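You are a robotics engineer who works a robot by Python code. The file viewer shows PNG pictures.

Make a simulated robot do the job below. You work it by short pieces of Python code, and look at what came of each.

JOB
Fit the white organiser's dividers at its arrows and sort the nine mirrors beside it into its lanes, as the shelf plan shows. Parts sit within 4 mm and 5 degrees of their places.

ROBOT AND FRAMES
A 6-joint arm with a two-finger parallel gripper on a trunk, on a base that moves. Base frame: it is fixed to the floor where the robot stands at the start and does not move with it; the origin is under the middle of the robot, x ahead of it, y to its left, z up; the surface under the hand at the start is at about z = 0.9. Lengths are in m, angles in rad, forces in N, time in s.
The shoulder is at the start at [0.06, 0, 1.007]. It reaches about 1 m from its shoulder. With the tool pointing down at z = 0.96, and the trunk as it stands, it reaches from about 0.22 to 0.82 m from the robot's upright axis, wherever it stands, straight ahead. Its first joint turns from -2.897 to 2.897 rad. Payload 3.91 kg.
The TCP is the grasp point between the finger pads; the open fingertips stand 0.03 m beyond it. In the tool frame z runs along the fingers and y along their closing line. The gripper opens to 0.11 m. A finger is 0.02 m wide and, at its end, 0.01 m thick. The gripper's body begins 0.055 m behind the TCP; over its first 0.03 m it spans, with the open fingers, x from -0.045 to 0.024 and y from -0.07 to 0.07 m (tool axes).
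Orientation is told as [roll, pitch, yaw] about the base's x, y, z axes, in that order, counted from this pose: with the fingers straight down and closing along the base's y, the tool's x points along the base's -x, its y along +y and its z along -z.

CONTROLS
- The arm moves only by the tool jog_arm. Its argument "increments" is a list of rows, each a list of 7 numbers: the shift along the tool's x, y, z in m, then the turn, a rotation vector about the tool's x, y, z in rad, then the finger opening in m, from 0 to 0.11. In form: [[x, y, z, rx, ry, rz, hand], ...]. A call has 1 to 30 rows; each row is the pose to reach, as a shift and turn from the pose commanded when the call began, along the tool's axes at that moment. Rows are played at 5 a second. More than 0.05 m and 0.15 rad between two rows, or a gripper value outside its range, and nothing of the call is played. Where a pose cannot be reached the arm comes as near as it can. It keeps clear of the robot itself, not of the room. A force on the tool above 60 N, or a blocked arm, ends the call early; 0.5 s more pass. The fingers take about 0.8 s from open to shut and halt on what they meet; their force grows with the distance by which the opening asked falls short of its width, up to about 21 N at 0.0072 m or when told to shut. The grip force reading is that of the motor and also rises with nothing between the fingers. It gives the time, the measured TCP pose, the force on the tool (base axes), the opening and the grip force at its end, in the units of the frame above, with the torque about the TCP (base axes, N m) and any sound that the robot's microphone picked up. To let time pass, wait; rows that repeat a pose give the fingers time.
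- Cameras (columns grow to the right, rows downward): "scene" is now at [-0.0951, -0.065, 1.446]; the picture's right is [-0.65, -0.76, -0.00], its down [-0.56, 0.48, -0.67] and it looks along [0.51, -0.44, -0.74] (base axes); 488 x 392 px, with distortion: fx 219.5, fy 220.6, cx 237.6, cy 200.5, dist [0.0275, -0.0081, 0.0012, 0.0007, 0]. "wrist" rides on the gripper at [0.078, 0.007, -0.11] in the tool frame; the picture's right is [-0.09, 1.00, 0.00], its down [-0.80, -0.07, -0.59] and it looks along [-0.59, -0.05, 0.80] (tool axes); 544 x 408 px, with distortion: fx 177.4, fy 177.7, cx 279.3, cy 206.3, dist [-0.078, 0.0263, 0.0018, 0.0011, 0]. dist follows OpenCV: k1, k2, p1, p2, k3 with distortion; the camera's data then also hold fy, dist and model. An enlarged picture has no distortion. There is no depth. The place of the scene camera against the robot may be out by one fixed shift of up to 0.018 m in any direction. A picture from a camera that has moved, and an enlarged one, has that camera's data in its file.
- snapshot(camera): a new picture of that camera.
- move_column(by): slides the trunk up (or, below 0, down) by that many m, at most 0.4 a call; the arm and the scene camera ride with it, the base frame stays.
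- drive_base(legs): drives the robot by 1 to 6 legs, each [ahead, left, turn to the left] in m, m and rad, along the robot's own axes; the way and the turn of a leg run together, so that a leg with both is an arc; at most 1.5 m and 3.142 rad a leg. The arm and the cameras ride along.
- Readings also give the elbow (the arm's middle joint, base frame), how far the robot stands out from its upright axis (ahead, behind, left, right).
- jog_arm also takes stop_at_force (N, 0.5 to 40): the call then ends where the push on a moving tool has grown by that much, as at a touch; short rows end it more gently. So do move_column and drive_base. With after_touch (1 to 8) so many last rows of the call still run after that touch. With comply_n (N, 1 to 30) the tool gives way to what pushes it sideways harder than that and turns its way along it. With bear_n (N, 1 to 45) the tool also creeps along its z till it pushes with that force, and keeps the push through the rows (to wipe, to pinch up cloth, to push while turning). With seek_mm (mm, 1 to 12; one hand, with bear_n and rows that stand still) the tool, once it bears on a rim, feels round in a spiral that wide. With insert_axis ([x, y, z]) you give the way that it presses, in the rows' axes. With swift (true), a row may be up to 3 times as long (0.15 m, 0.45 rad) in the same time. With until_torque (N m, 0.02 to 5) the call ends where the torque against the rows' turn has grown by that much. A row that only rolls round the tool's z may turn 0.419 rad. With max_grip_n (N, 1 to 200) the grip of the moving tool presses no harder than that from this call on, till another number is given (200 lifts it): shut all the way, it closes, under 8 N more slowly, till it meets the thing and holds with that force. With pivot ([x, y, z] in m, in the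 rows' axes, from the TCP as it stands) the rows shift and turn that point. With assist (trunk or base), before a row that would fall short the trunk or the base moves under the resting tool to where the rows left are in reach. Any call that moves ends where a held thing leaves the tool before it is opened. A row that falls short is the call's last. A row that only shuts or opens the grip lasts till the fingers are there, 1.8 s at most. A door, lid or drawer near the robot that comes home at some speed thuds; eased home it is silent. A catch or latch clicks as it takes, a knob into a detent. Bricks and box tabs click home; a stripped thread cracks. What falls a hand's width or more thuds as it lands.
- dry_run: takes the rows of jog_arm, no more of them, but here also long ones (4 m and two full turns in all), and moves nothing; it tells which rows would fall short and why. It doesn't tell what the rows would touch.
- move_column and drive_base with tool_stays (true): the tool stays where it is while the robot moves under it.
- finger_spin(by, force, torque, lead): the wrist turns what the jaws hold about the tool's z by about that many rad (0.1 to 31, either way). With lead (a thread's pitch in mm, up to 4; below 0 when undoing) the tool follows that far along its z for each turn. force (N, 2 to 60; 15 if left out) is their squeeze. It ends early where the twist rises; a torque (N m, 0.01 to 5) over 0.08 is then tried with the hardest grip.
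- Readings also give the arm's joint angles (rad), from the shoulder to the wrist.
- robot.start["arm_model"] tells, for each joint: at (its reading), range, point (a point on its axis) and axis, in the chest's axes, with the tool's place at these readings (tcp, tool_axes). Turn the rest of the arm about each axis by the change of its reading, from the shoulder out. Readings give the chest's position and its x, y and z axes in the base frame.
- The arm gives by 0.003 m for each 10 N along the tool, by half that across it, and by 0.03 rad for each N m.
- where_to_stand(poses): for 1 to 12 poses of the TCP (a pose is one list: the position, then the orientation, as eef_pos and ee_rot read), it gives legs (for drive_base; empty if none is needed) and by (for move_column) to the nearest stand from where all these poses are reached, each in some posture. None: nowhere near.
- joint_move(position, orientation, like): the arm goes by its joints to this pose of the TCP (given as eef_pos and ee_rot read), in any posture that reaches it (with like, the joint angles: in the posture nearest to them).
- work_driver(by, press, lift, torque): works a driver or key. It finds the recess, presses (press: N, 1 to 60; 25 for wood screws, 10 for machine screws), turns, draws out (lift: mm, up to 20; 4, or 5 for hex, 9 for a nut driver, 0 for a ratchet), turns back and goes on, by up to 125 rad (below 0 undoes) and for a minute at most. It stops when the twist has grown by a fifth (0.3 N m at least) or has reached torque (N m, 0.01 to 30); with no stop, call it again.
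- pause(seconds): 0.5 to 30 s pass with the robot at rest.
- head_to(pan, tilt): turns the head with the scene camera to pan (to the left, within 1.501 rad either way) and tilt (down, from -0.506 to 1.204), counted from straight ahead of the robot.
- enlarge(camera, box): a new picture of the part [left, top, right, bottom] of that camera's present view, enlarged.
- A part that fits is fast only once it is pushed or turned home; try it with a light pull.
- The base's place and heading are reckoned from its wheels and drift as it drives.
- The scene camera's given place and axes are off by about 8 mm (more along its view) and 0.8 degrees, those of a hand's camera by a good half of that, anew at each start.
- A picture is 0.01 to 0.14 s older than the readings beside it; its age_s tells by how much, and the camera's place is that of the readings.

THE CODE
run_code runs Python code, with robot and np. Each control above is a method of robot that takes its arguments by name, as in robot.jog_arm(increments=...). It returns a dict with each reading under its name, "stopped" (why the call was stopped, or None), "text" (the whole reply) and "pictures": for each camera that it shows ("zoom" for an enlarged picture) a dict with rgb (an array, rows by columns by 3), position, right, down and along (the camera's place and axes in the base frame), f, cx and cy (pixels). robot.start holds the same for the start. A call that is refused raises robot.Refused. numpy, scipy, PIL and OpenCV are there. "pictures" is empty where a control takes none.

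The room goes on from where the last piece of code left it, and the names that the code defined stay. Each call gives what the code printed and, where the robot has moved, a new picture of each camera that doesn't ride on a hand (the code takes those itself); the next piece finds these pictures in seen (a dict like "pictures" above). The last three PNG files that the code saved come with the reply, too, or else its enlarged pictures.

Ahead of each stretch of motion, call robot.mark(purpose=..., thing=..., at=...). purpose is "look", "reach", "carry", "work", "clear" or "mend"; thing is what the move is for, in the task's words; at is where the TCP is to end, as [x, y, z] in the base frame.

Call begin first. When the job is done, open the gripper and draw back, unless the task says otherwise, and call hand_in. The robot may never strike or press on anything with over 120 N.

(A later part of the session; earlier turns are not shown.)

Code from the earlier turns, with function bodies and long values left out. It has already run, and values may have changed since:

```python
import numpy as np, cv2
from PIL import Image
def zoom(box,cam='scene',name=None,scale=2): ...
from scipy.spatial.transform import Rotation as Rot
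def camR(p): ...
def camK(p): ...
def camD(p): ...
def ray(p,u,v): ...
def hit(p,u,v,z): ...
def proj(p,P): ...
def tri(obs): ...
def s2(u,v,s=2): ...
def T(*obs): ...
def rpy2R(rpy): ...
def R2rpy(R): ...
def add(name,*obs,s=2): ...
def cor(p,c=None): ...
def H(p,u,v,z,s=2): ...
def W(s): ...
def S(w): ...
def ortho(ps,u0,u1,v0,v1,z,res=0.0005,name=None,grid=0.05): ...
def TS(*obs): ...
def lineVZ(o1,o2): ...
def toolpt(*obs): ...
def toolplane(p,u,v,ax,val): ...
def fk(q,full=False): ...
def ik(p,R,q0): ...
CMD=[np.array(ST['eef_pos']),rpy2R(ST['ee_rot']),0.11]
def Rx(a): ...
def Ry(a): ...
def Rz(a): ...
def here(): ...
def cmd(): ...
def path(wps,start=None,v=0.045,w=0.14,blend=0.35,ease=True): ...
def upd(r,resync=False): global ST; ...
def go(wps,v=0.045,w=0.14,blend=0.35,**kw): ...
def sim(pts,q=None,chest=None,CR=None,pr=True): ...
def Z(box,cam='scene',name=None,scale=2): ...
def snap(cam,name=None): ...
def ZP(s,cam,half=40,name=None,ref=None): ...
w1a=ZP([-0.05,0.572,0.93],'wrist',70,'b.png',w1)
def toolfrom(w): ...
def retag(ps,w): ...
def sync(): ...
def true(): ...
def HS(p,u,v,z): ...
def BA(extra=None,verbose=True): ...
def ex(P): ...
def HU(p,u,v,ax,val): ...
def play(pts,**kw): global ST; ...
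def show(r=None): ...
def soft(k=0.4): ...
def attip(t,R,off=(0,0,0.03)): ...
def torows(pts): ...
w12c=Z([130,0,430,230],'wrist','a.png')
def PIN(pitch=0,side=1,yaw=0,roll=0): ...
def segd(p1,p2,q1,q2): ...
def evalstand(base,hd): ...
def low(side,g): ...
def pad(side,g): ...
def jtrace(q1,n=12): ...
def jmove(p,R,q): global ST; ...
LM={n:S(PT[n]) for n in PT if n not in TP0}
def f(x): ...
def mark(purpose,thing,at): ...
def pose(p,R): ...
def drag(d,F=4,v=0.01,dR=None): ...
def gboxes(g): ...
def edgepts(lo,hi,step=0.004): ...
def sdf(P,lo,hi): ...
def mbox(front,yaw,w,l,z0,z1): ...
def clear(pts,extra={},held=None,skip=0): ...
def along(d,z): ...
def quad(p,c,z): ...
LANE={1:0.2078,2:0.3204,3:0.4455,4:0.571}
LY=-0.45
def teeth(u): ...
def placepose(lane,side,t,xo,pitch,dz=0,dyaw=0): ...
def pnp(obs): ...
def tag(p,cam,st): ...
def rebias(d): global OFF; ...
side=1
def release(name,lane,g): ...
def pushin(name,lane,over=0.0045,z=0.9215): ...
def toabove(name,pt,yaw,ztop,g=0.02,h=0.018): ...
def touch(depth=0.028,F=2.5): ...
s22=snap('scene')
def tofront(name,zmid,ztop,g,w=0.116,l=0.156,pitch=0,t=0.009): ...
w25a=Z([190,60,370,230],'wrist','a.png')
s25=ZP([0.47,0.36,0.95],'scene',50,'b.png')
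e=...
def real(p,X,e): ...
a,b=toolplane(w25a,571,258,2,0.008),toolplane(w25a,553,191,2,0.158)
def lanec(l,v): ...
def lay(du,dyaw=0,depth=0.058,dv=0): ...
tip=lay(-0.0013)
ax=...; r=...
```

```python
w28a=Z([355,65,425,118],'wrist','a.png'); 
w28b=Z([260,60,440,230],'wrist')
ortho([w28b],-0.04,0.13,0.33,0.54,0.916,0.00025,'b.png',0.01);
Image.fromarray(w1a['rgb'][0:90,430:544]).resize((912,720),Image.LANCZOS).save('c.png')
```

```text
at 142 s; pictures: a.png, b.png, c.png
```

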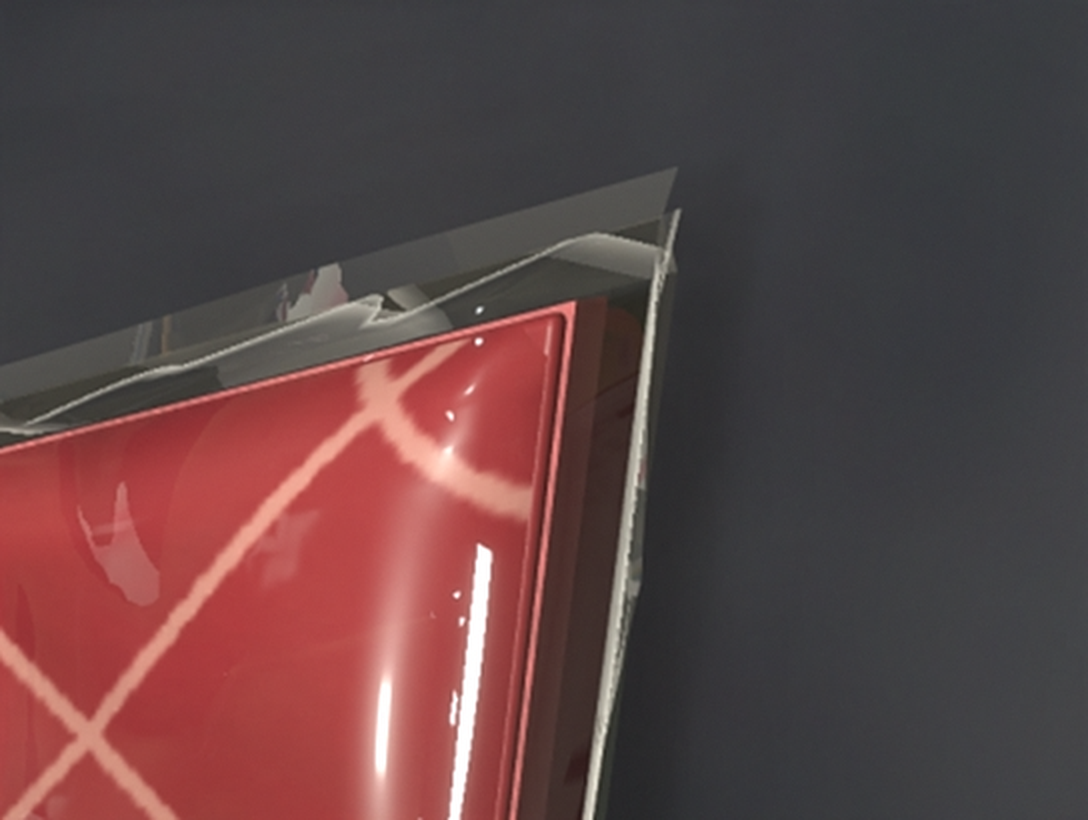

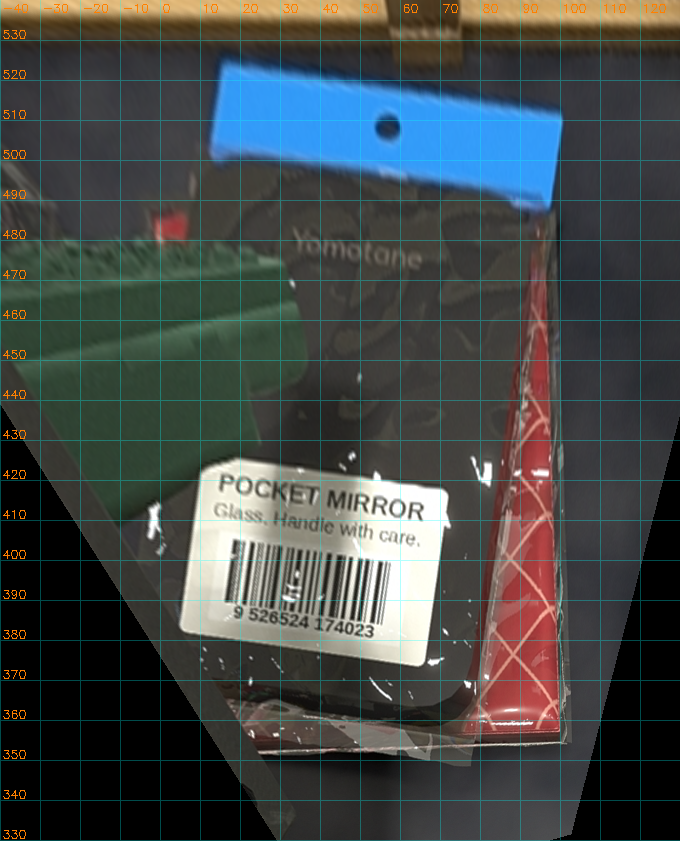

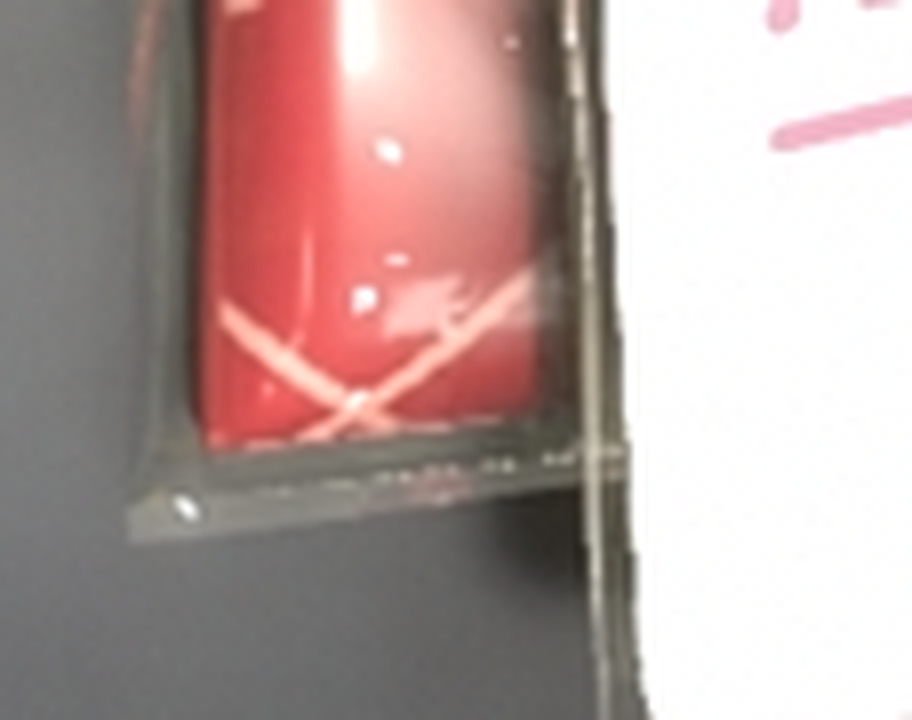

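```python
def dragoff(L,ax,vc,dfoot,vedge,h,F=3.5,step=0.009):
    p,R=cmd(); n=int(np.ceil(L/step)); pts=[]
    for s in np.r_[0.4,np.arange(1,n+1)]/n:
        v=vc-ax[1]*L*s
        z=h if v>vedge or h==0 else (h*dfoot/(vedge-v+dfoot) if v-dfoot>0.293 else h*(v-0.293)/(vedge-0.293))
        pts.append((p-ax*L*s+[0,0,z-h],R,CMD[2]))
    r=play(pts,bear_n=F,insert_axis=[float(a) for a in R.T@[0,0,-1.]])
    pt,Rt=true(); CMD[0][2]=pt[2]; print('low corner',pt+Rt@low(side,CMD[2])); return r
soft(0.5)
p,R=cmd(); 
r=go([(p+[0.0015,0,-0.004],R,CMD[2]),(p+[0.0015,0,-0.028],R,CMD[2])],v=0.004,stop_at_force=2.5)
pt,Rt=true(); lc=pt+Rt@low(side,0.02); print(lc)
mark('work','slide the splash mirror over the shelf edge',cmd()[0]-ax*0.108)
r=dragoff(0.108,ax,lc[1],lc[1]-0.364,0.368,0.009)
w29=snap('wrist','a.png'); s29=ZP([0.04,0.37,0.92],'scene',40,'b.png',s22)
```

```text
t 144.0 S [0.0413 0.3992 0.9483] dcmd [ 2.2 -0.9 -0. ] [ 0.22 -0.15  0.09] F [0.1 0.6 1.5] T [0.06 0.02 0.01] w 0.0209 0.1 q [ 0.32  0.98  1.54  1.01 -0.7  -2.15] chest [ 0.2525 -0.243   1.1064]
    ["stopped in row 8: the force on the tool changed by as much as was asked; the commanded pose now lies on the row's line, as far along as the tool got"]
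[0.0439 0.4178 0.9172]
t 147.1 S [0.0233 0.2926 0.9419] dcmd [-0.2 -0.7  0.4] [ 0.21 -0.15  0.19] F [0.8 0.3 0.7] T [0.01 0.04 0.01] w 0.0208 0.2 q [ 0.14  0.94  1.78  1.04 -0.88 -1.97] chest [ 0.2522 -0.2435  1.1065]
low corner [0.0259 0.3111 0.9107]
at 147 s; pictures: scene, a.png, b.png
```

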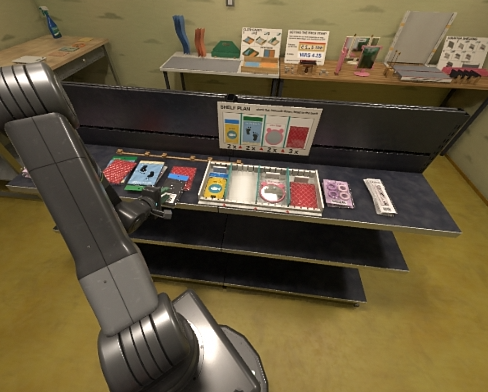

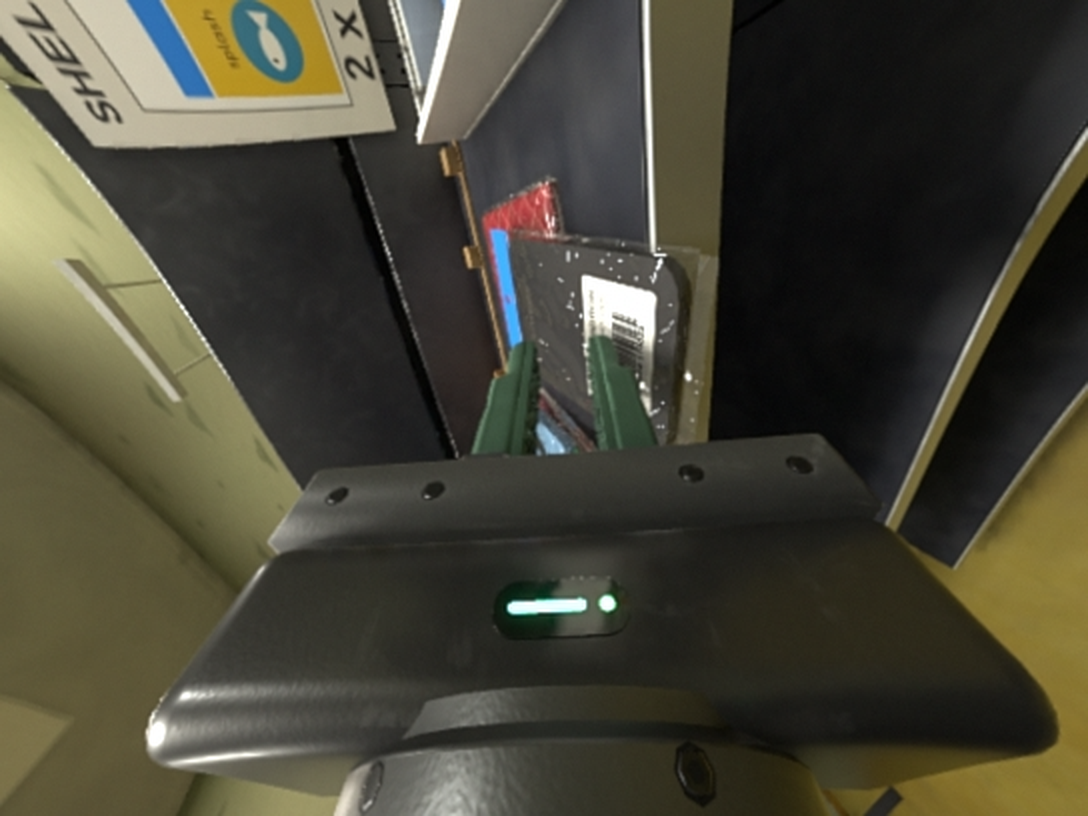

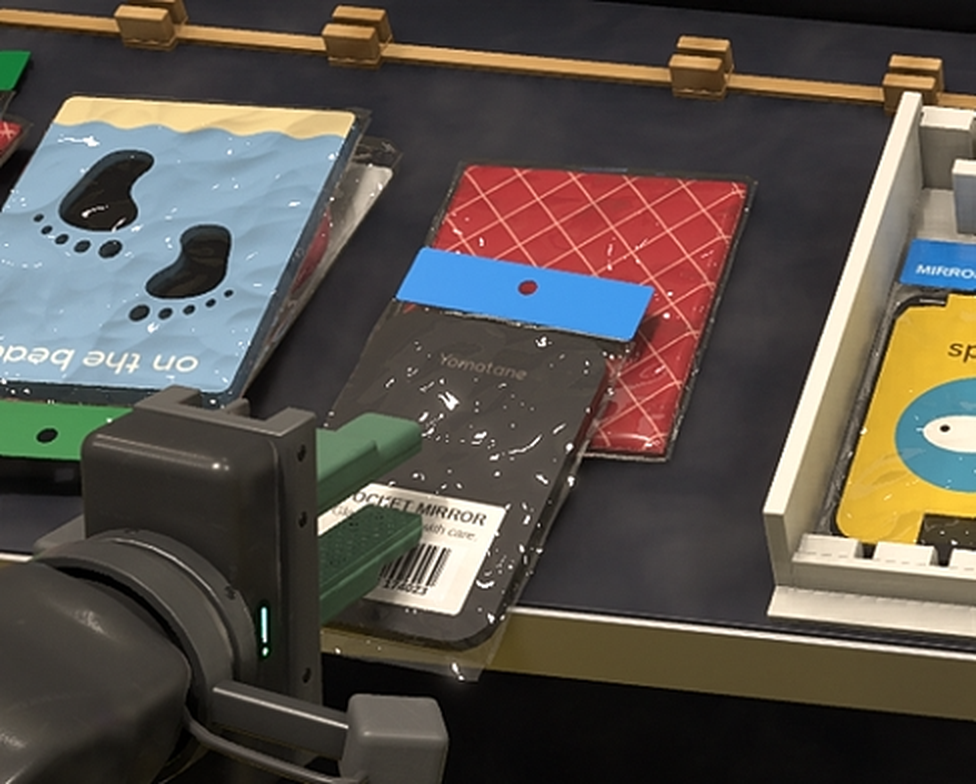

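```python
print('hole',HS(s29,528,288,0.9165),'label BR',HS(s29,459,616,0.9055))
fc=np.array([0.0175,0.255])
r=tofront('face-down splash mirror',0.9015,0.906,0.026,w=0.088,l=0.05,t=0.014)
w30=snap('wrist'); w30a=Z([190,80,370,240],'wrist','a.png'); s30=ZP([0.03,0.33,0.91],'scene',40,'b.png',s22)
```

```text
hole [0.0366 0.4275 0.9165] label BR [0.0547 0.2822 0.9055]
n 6 min [-0.1   0.92  1.78  1.04 -1.56 -2.    0.  ] max [ 0.14  1.31  1.88  1.07 -0.88 -1.6   0.  ] step [0.09 0.1  0.06 0.02 0.19 0.13 0.  ]
clear {'m': (np.float64(9.3), 2)}
t 149.3 S [0.01   0.2102 0.9013] dcmd [-0.9  0.7 -0.2] [-0.25 -0.08  0.03] F [0.3 0.1 0. ] T [0.01 0.   0.01] w 0.0261 0.0 q [-0.1   1.31  1.81  1.08 -1.56 -1.59] chest [ 0.2514 -0.2437  1.1073]
at 149 s; pictures: scene, a.png, b.png
```

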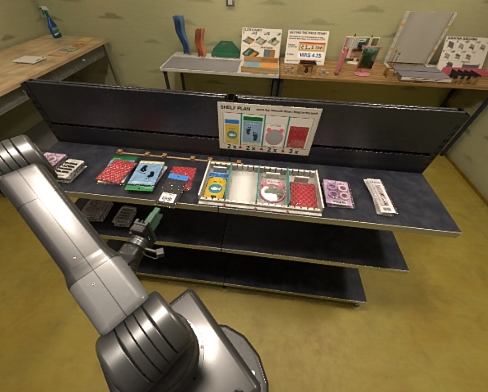

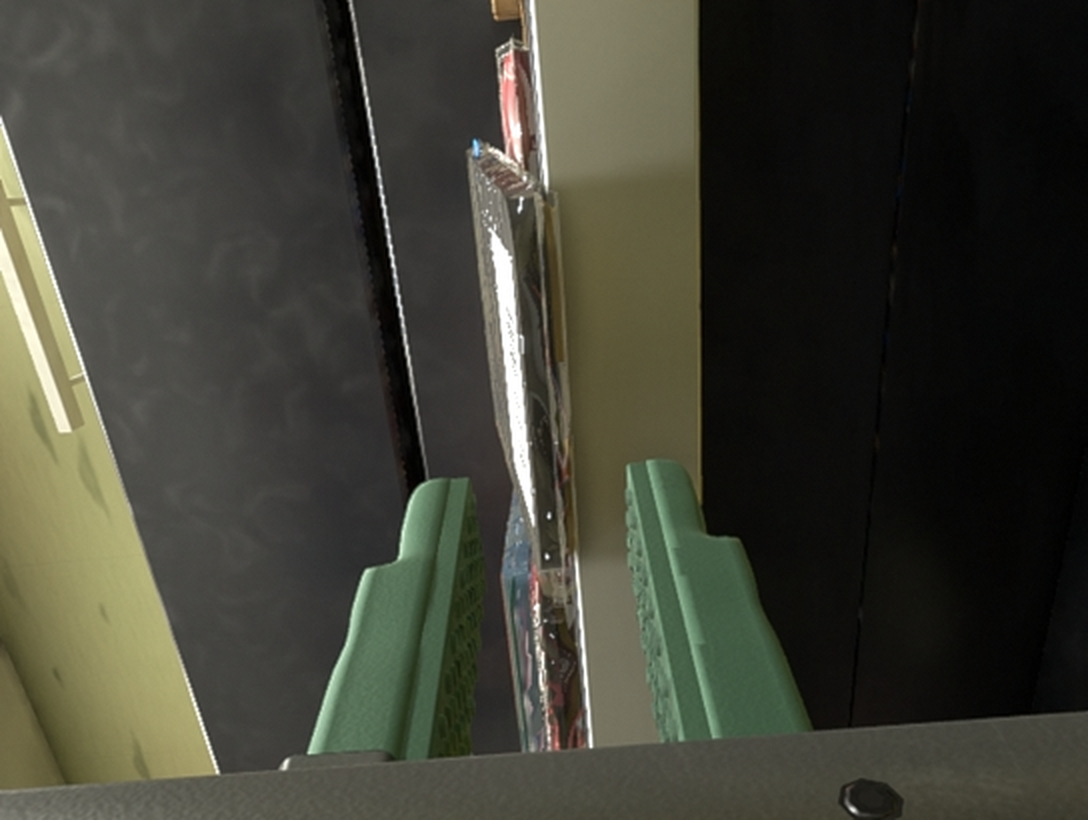

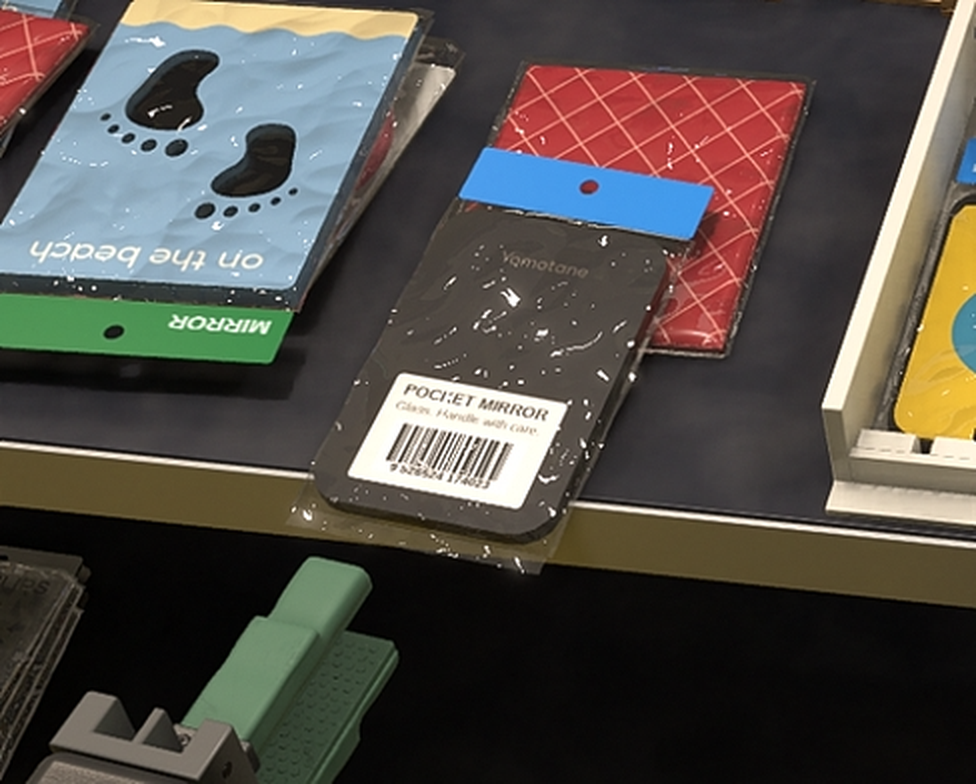

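```python
f_,y_=quad(s30,[(345,477),(524,511),(569,402),(398,371)],[0.9065,0.9065,0.9115,0.9115])
print('foot top',HS(s30,430,510,0.9052),'hdr',TS((s30,714,187),(w30a,476,139)))
f2,y2=quad(s30,[(457,198),(690,239),(714,187),(483,147)],[0.917,0.917,0.92,0.92])
print('rail top',lineVZ((s30,700,515),(w30a,543,120)),'rail bottom',lineVZ((s30,700,577),(w30a,700,120)))
print('foot',toolplane(w30a,512,200,2,0.067),toolplane(w30a,543,200,2,0.067),toolplane(w30a,540,568,2,0.075),'hdr',toolplane(w30a,476,139,2,0.228))
pt,Rt=true(); print(Rt.T@(f_-pt),Rt.T@(f2-pt))
```

```text
front [0.0249 0.2849 0.9065] yaw -3.84 -6.26 len 0.0455 wid 0.0626
foot top [0.0252 0.279  0.9052] hdr (array([0.0835, 0.4289, 0.9205]), array([0.4, 0.4]))
front [0.0361 0.4099 0.917 ] yaw -5.53 -6.49 len 0.0251 wid 0.089
rail top [0.2947 0.8974] rail bottom [0.2935 0.866 ]
foot [ 0.0471 -0.0031  0.067 ] [0.0466 0.0026 0.067 ] [-0.0367 -0.006   0.075 ] hdr [ 0.0416 -0.02    0.228 ]
[ 0.004  -0.0055  0.0761] [-0.0029 -0.0166  0.2013]
at 149 s; pictures: none, as the robot has not moved
```

```python
soft(0.5); RH=PIN(0,side,-5.8)
r=go([(attip([0.0225,0.262,0.902],RH),RH,0.026,1.5),(attip([0.0253,0.289,0.902],RH),RH,0.026)],v=0.01,stop_at_force=3)
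p,R=cmd()
r=play([(p+[0,0,0.005],R,0.026),(p+[0,0,0.011],R,0.026),(p+[0,0,0.011],R,0.0)])
t=r['width']; assert 0.006<t<0.02
p,R=cmd()
mark('carry','splash mirror to lane 1, turned over',[0.208,0.275,0.93])
r=go([(p+[0,-0.002,0.02],R,0),(p+[0.0,-0.01,0.06],R,0)],v=0.02)
w31=snap('wrist'); w31a=Z([190,80,370,240],'wrist','a.png'); s31=ZP([0.03,0.35,0.97],'scene',40,'b.png',s22)
```

```text
t 152.4 S [0.0227 0.2585 0.9024] dcmd [ 0.5 -0.6  0.4] [-0.04 -0.25 -0.33] F [0.4 0.  0.7] T [-0.02 -0.02  0.  ] w 0.0261 0.0 q [ 0.03  1.3   1.78  0.91 -1.53 -1.62] chest [ 0.2516 -0.2436  1.1073]
t 153.9 S [0.0232 0.2573 0.9123] dcmd [ 1.  -1.9 -0.7] [-0.1  -0.08  0.21] F [ 0.9 -0.8  0.1] T [-0.07 -0.02 -0.02] w 0.0081 21.4 q [ 0.03  1.27  1.8   0.9  -1.52 -1.62] chest [ 0.2516 -0.2436  1.1073]
t 155.4 S [0.0233 0.248  0.9726] dcmd [ 1.1 -1.2 -0.4] [ 0.13 -0.04 -0.37] F [-0.6  0.1 -1.2] T [-0.06 -0.01  0.  ] w 0.0081 21.0 q [ 0.01  1.1   1.89  0.93 -1.48 -1.69] chest [ 0.2516 -0.2436  1.1073]
at 155 s; pictures: scene, a.png, b.png
```

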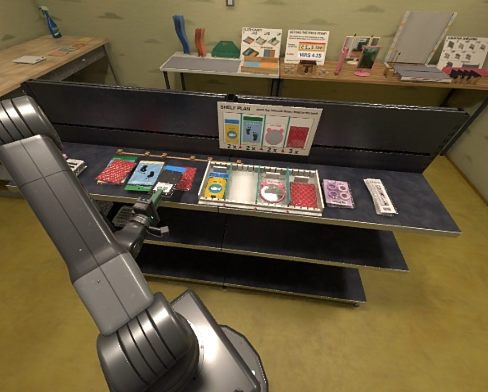

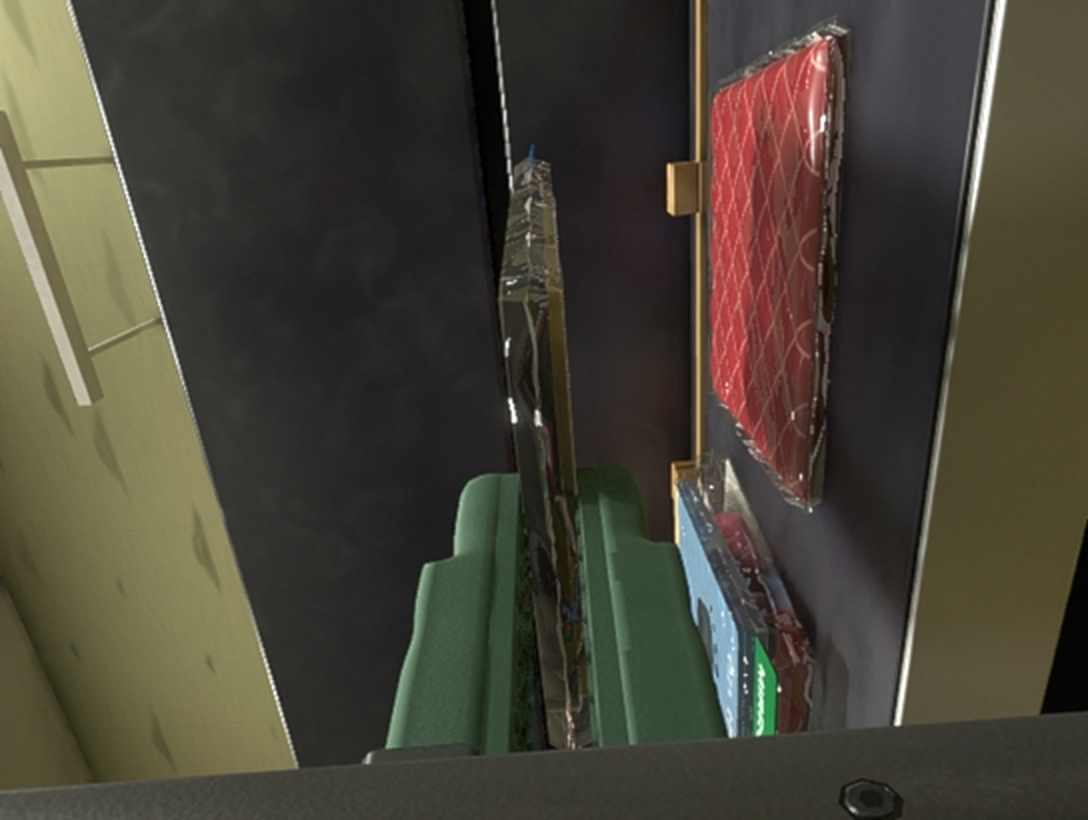

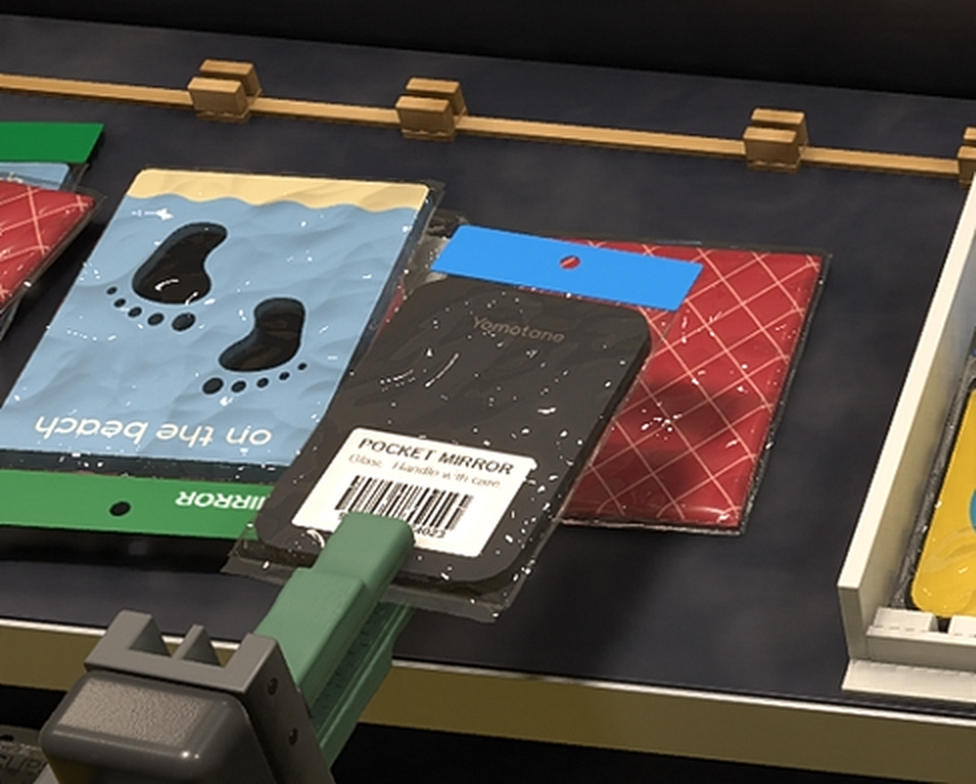

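```python
pt,Rt=true(); f_,y_=quad(s31,[(290,523),(479,558),(538,457),(356,426)],0.9768); h_=HS(s31,570,262,0.9722)
print(Rt.T@(f_-pt),Rt.T@(h_-pt),toolplane(w31a,532,145,2,0.18),toolplane(w31a,525,298,2,0.014))
def placepose(lane,side,t,xo,pitch,dz=0,dyaw=0,back=0.017):
    R=PIN(pitch,side,LY+dyaw); u=LANE[lane]
    return attip([u,teeth(u)-back,0.918+back*np.tan(np.radians(pitch))+dz],R,pad(side,t)+[xo,0,0]),R
ph,Rh=placepose(1,-1,0.0081,0.0,4,0.05,back=0.026)
pts=path([([0.05,0.25,1.035],PIN(6,1,-4,35),0),([0.12,0.255,1.065],PIN(12,1,-2,95),0),([0.195,0.262,1.02],PIN(6,1,0,165),0),(ph,Rh,0,0.5)],w=0.145)
sim(pts); c_=clear(pts,held=([-.045,-.005,.012],[.045,.005,.183])); assert c_>0.003
d=robot.dry_run(increments=torows(pts))['text']; print(d); assert 'every' in d
r=play(pts); side=-1
w32=snap('wrist'); w32a=Z([190,80,370,240],'wrist','a.png'); s32=ZP([0.21,0.38,0.95],'scene',40,'b.png',s22)
```

```text
front [0.0251 0.2757 0.9768] yaw -5.79 -6.13 len 0.0447 wid 0.0614
[-0.0013 -0.0041  0.0277] [-0.0019  0.0008  0.168 ] [ 0.0432 -0.0005  0.18  ] [ 0.0432 -0.0005  0.014 ]
n 23 min [ 0.02  0.68  1.89  0.25 -1.61 -1.64  0.  ] max [ 0.58  1.12  2.19  0.92 -1.09  1.6   0.  ] step [0.03 0.09 0.03 0.05 0.08 0.18 0.  ]
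clear {'d0': (np.float64(6.5), 22)}
every row is in reach
t 161.1 S [0.2071 0.2637 0.9751] dcmd [-0.5 -1.8 -0.8] [0.04 0.34 0.01] F [-0.   0.7 -0.7] T [-0.05  0.03 -0.02] w 0.0081 21.3 q [ 0.59  1.12  2.16  0.24 -1.64  1.61] chest [ 0.2534 -0.2425  1.1067]
at 161 s; pictures: scene, a.png, b.png
```

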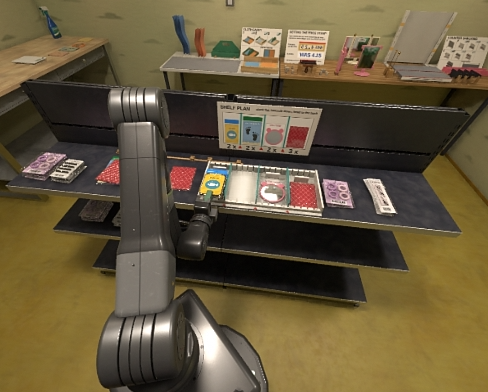

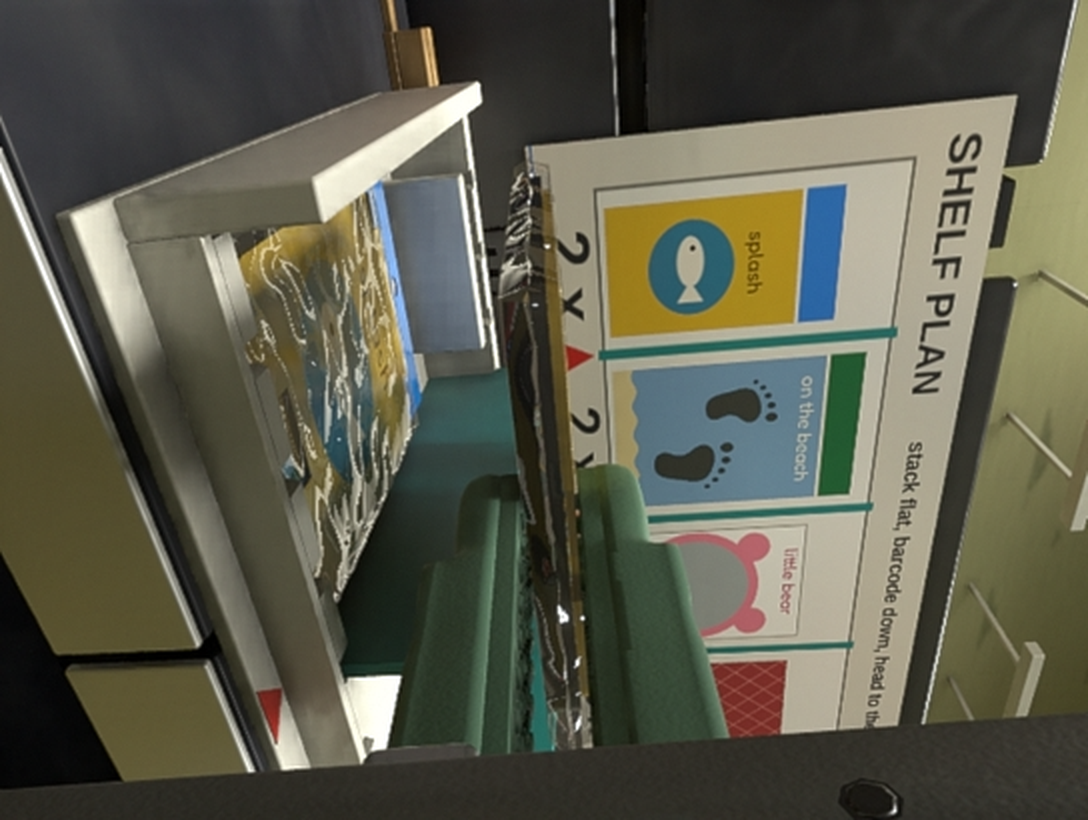

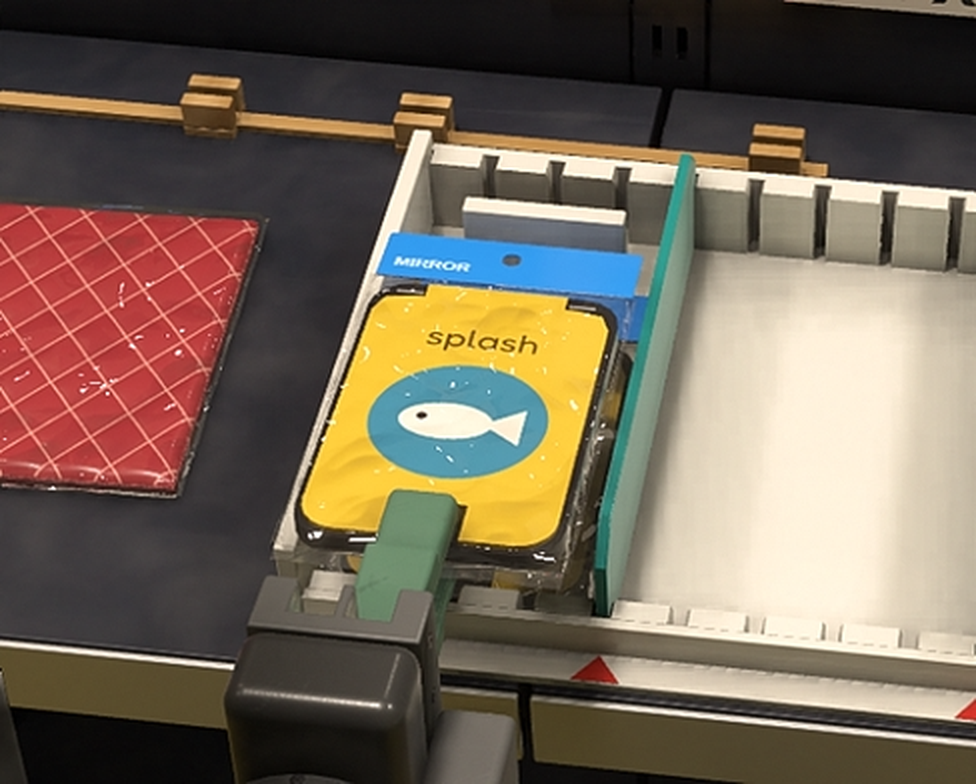

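```python
e=pnp([((0.1597,0.3105,0.938),w32a,321,223),((0.1612,0.529,0.938),w32a,482,104),(LM['ar1L'],w32a,255,690),(LM['ar1R'],w32a,277,746),((0.1788,0.4932,0.9328),w32a,458,177),((0.2387,0.4928,0.9328),w32a,482,349)])
a,b=real(w32a,np.array([-0.0012,0,0.014]),e),real(w32a,np.array([-0.0012,0,0.168]),e); h_=HS(s32,511,260,0.9633)
print(a,b,h_,'want',lanec(1,0.28),lanec(1,0.43))
du=np.mean([lanec(1,0.28)-a[0],lanec(1,0.43)-b[0],lanec(1,0.43)-h_[0]]); print(du); assert abs(du)<0.003
def release(name,lane,g,vs=0.056,z=0.9215):
    p,R=cmd(); u=LANE[lane]; ps=attip([u,teeth(u)-vs,z],R,low(side,g)); ps[0]=p[0]
    pb=p-R[:,2]*(p[1]-ps[1])
    mark('clear',name,ps); play([(p,R,g)])
    return go([(pb,R,g),(ps,R,g)],v=0.015,blend=0.2)
def pushin(name,lane,over=0.0045,z=0.9215,du=0):
    p,R=cmd(); u=LANE[lane]; g=CMD[2]; pe=attip([u,teeth(u)+over,z],R,low(side,g)); pe[0]=p[0]+0.0005+du
    mark('work','slide the %s into lane %d'%(name,lane),pe)
    r=go([(pe,R,g)],v=0.01,stop_at_force=4); pt,Rt=true(); print('low corner',pt+Rt@low(side,r['width']),'teeth',teeth(u)); return r
tip=lay(du,depth=0.056)
if tip[2]<0.924:
    r=release('splash mirror',1,0.016)
w33=Z([170,40,390,240],'wrist','a.png'); s33=ZP([0.21,0.38,0.92],'scene',40,'b.png',s22)
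```

```text
hand is really at reading + [ 2.2 -0.9  0.8] mm [ 0.02 -0.15  0.25] deg; res [-0.   0.3 -1.   0.4  0.1  0.4 -0.3 -0.2  0.7 -0.5  0.5 -0.4]
[0.21   0.2771 0.9752] [0.2105 0.4308 0.9646] [0.2097 0.4315 0.9633] want 0.207513 0.208743
-0.0017492336484248305
t 164.2 S [0.2072 0.2639 0.9242] dcmd [ 1.4 -1.7 -0. ] [0.31 0.05 0.11] F [-0.2  0.3 -0.1] T [-0.01 -0.02  0.  ] w 0.0081 21.0 q [ 0.58  1.29  2.09  0.25 -1.74  1.63] chest [ 0.2534 -0.2425  1.1066]
    ["stopped in row 9: the force on the tool changed by as much as was asked; the commanded pose now lies on the row's line, as far along as the tool got"]
pad tip [0.2073 0.2935 0.9182]
t 164.8 S [0.2075 0.264  0.9248] dcmd [ 1.7 -1.6  0.6] [-0.19  0.    0.08] F [0.5 0.2 0.2] T [-0.    0.03 -0.01] w 0.0164 0.0 q [ 0.58  1.29  2.09  0.25 -1.73  1.63] chest [ 0.2534 -0.2425  1.1067]
t 166.0 S [0.2062 0.2335 0.9445] dcmd [ 0.4 -3.   2.5] [-0.24  0.04  0.02] F [ 1.6  0.7 -0.1] T [ 0.01  0.03 -0.02] w 0.0164 0.0 q [ 0.55  1.27  2.18  0.29 -1.8   1.66] chest [ 0.2534 -0.2426  1.1067]
at 166 s; pictures: scene, a.png, b.png
```

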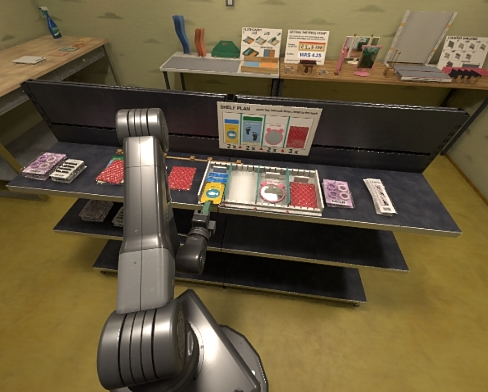

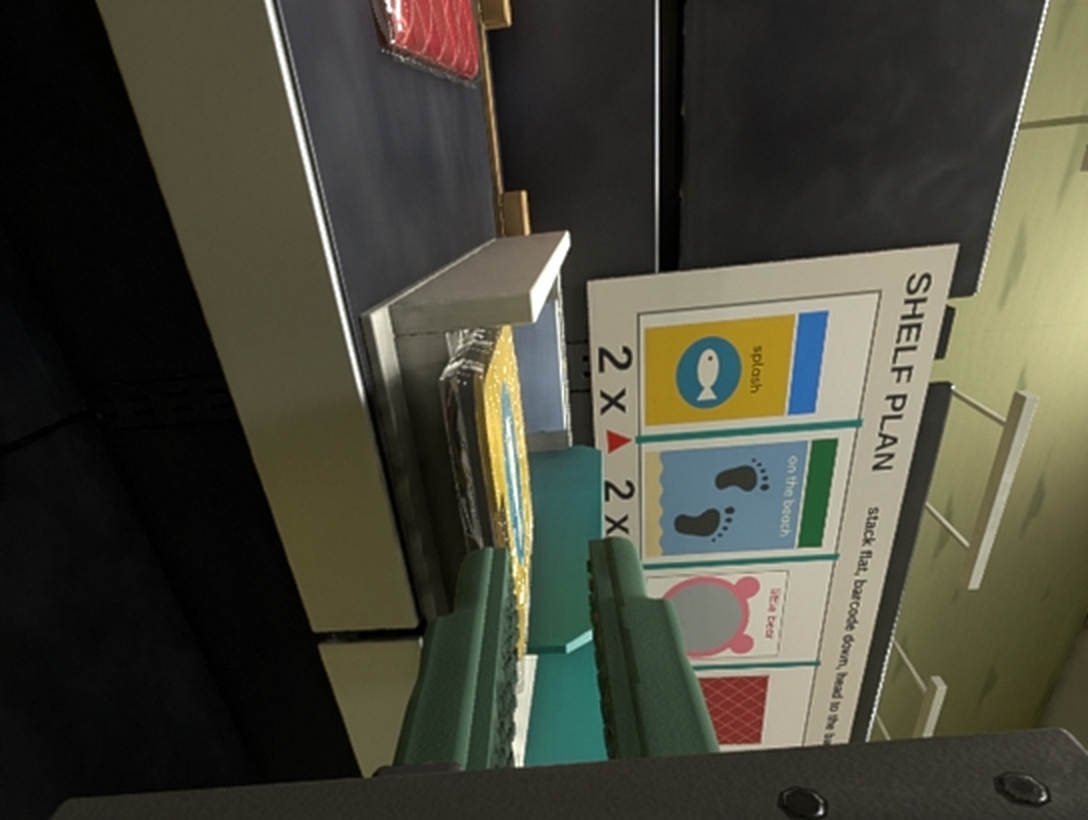

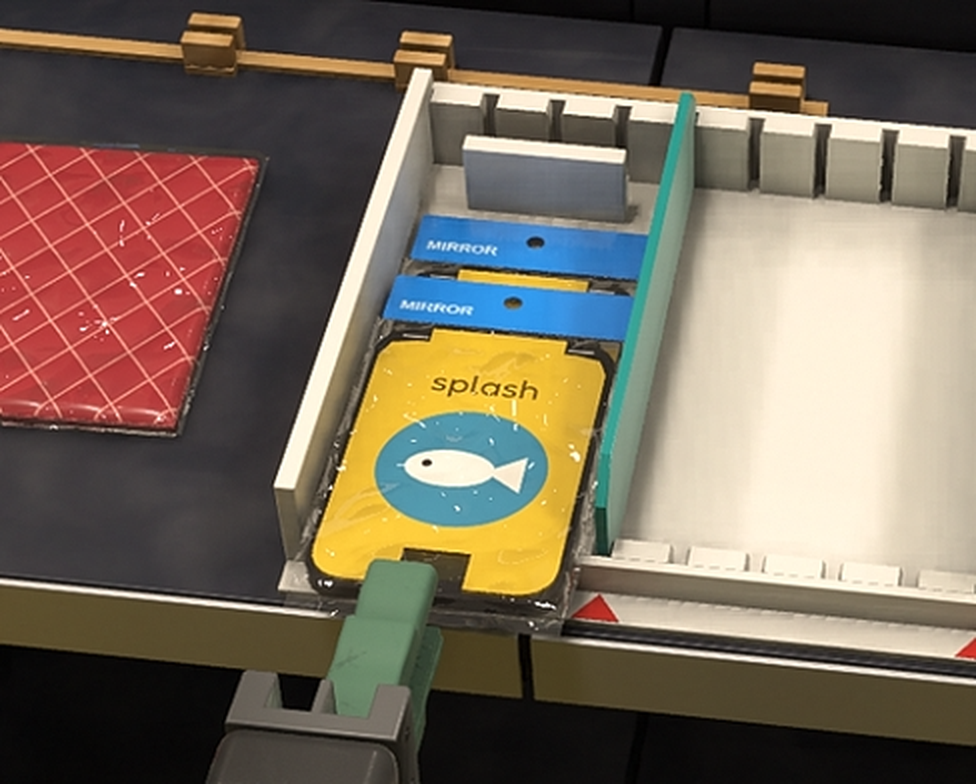

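```python
soft(0.6)
f3,y3=quad(s30,[(448,323),(724,347),(806,84),(527,67)],0.902)
print(HS(s30,724,347,0.902),HS(s30,806,84,0.902),HS(s30,527,67,0.902))
r=pushin('splash mirror',1,0.006,0.9213)
s34=ZP([0.21,0.38,0.92],'scene',40,'b.png',s22)
```

```text
front [0.0506 0.3675 0.902 ] yaw 4.1 1.51 len 0.142 wid 0.1038
[0.0999 0.368  0.902 ] [0.0949 0.5114 0.902 ] [-0.014   0.5069  0.902 ]
t 169.0 S [0.2055 0.2982 0.9401] dcmd [-1.  -0.4 -1.8] [-0.09  0.05  0.13] F [0.3 0.2 0.1] T [-0.01  0.01 -0.03] w 0.0164 0.0 q [ 0.61  1.2   2.03  0.22 -1.59  1.59] chest [ 0.2535 -0.2425  1.1067]
low corner [0.2057 0.3267 0.9192] teeth 0.32118369999999996
at 169 s; pictures: scene, b.png
```

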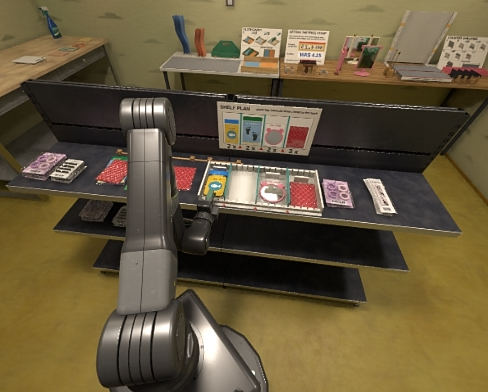

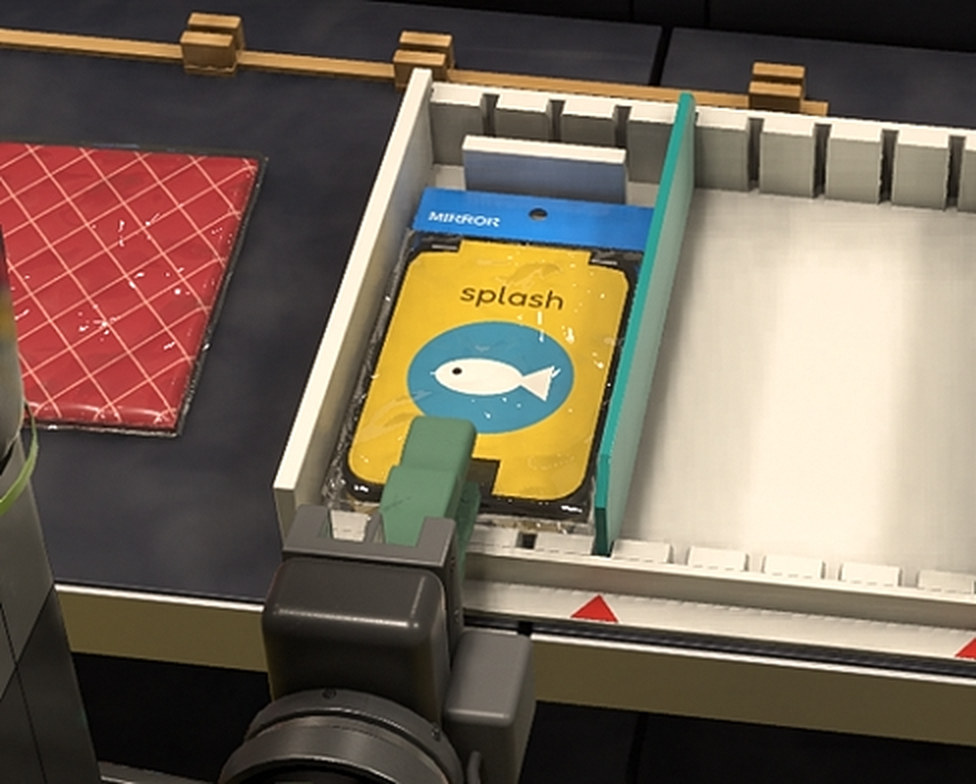

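```python
print('splash2',HS(s34,538,213,0.9175),HS(s34,457,371,0.9215),'splash1',HS(s33,535,243,0.9083))
p,R=cmd(); g=0.02; R2=PIN(35,side,-2); pe=attip([0.5755,0.405,0.93],R2,low(side,g))
pts=path([(p+[0.003,-0.03,0.05],R,g),(pe+[-0.03,-0.05,0.055],PIN(30,side,-2),g),(pe,R2,g,0.6)])
sim(pts); c_=clear(pts+[(pe-[0,0,0.019],R2,g)],skip=1); assert c_>0.004
mark('reach','first red mirror in lane 4',pe-[0,0,0.017]); r=play(pts)
r=touch()
w35=snap('wrist','a.png')
```

```text
splash2 [0.2093 0.4775 0.9175] [0.1963 0.3876 0.9215] splash1 [0.2087 0.4712 0.9083]
n 13 min [ 0.59  0.84  1.5  -1.14 -1.57  1.57  0.  ] max [ 1.48  1.14  2.16  0.24 -0.55  2.27  0.  ] step [0.15 0.1  0.1  0.19 0.14 0.14 0.  ]
clear {'shelf': (np.float64(13.0), 13), 'strip': (np.float64(7.0), 13), 'front': (np.float64(13.5), 13)}
t 172.6 S [0.5773 0.3921 0.9601] dcmd [ 2.3 -0.1 -3.9] [ 0.03  0.28 -0.43] F [ 0.  -0.3 -0.6] T [-0.03  0.04 -0.02] w 0.0205 0.0 q [ 1.49  1.03  1.5  -1.14 -0.56  2.26] chest [ 0.2553 -0.2426  1.1072]
t 174.5 S [0.5762 0.3907 0.9453] dcmd [ 1.1 -1.5 -0. ] [ 0.11  0.29 -0.31] F [-1.1  0.4  0.8] T [0.03 0.   0.  ] w 0.02 0.1 q [ 1.48  1.06  1.5  -1.1  -0.56  2.22] chest [ 0.2553 -0.2426  1.1071]
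    ["stopped in row 7: the force on the tool changed by as much as was asked; the commanded pose now lies on the row's line, as far along as the tool got"]
low corner [0.5765 0.4036 0.9113]
at 174 s; pictures: scene, a.png
```

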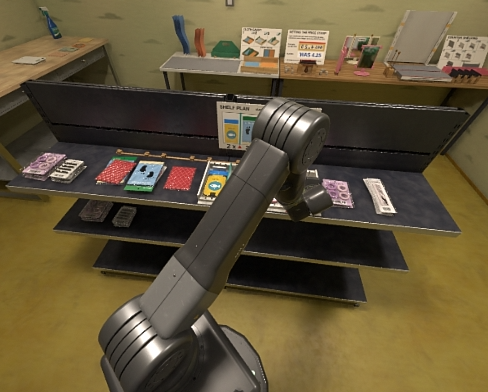

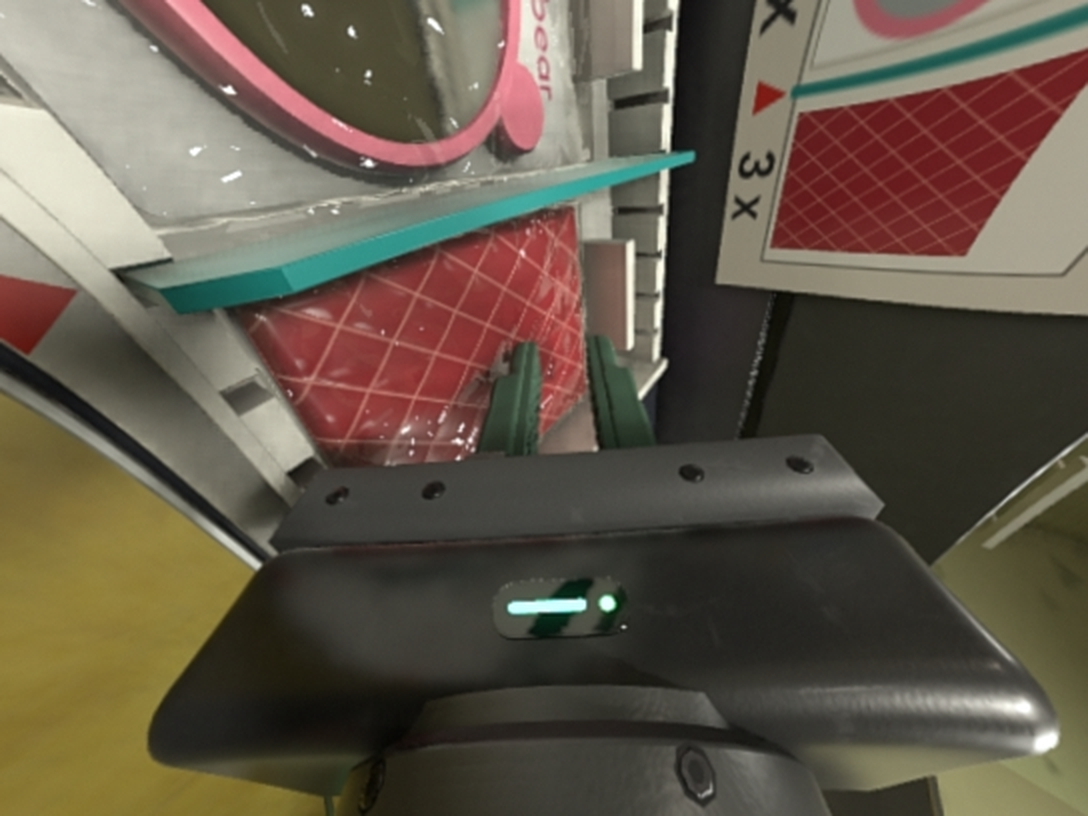

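```python
p,R=cmd()
mark('work','centre the red mirror in lane 4',p+[-0.004,0.003,0])
piv=R@low(side,0.02); pts=[(p,R,0.02),(p,R,0.02)]
for s in (0.33,0.67,1): pts.append((p+piv+np.array([-0.0042,0.0032,0])*s-Rz(2.2*s)@piv,Rz(2.2*s)@R,0.02))
r=play(pts,bear_n=4,insert_axis=[float(a) for a in R.T@[0,0,-1.]]); CMD[0][2]=true()[0][2]
w36=snap('wrist'); w36a=Z([0,0,360,240],'wrist')
ortho([w36a],0.46,0.65,0.30,0.50,0.908,0.0002,'a.png',0.01);
ortho([w12c],0.15,0.30,0.29,0.40,0.9125,0.00015,'b.png',0.01);
print(HS(w12c,536,539,0.9125),HS(w12c,459,355,0.9125),'teeth',HS(w12c,838,586,0.918),HS(w12c,917,581,0.918))
```

```text
t 175.9 S [0.5725 0.3931 0.945 ] dcmd [ 1.2 -2.3 -0.3] [ 0.04 -0.05 -0.37] F [-0.  -1.5  3.3] T [-0.02 -0.02  0.01] w 0.0196 0.0 q [ 1.49  1.06  1.49 -1.16 -0.58  2.24] chest [ 0.2553 -0.243   1.1071]
[0.2075 0.3412 0.9125] [0.1956 0.3818 0.9125] teeth [0.2831 0.323  0.918 ] [0.3028 0.3223 0.918 ]
at 176 s; pictures: scene, a.png, b.png
```

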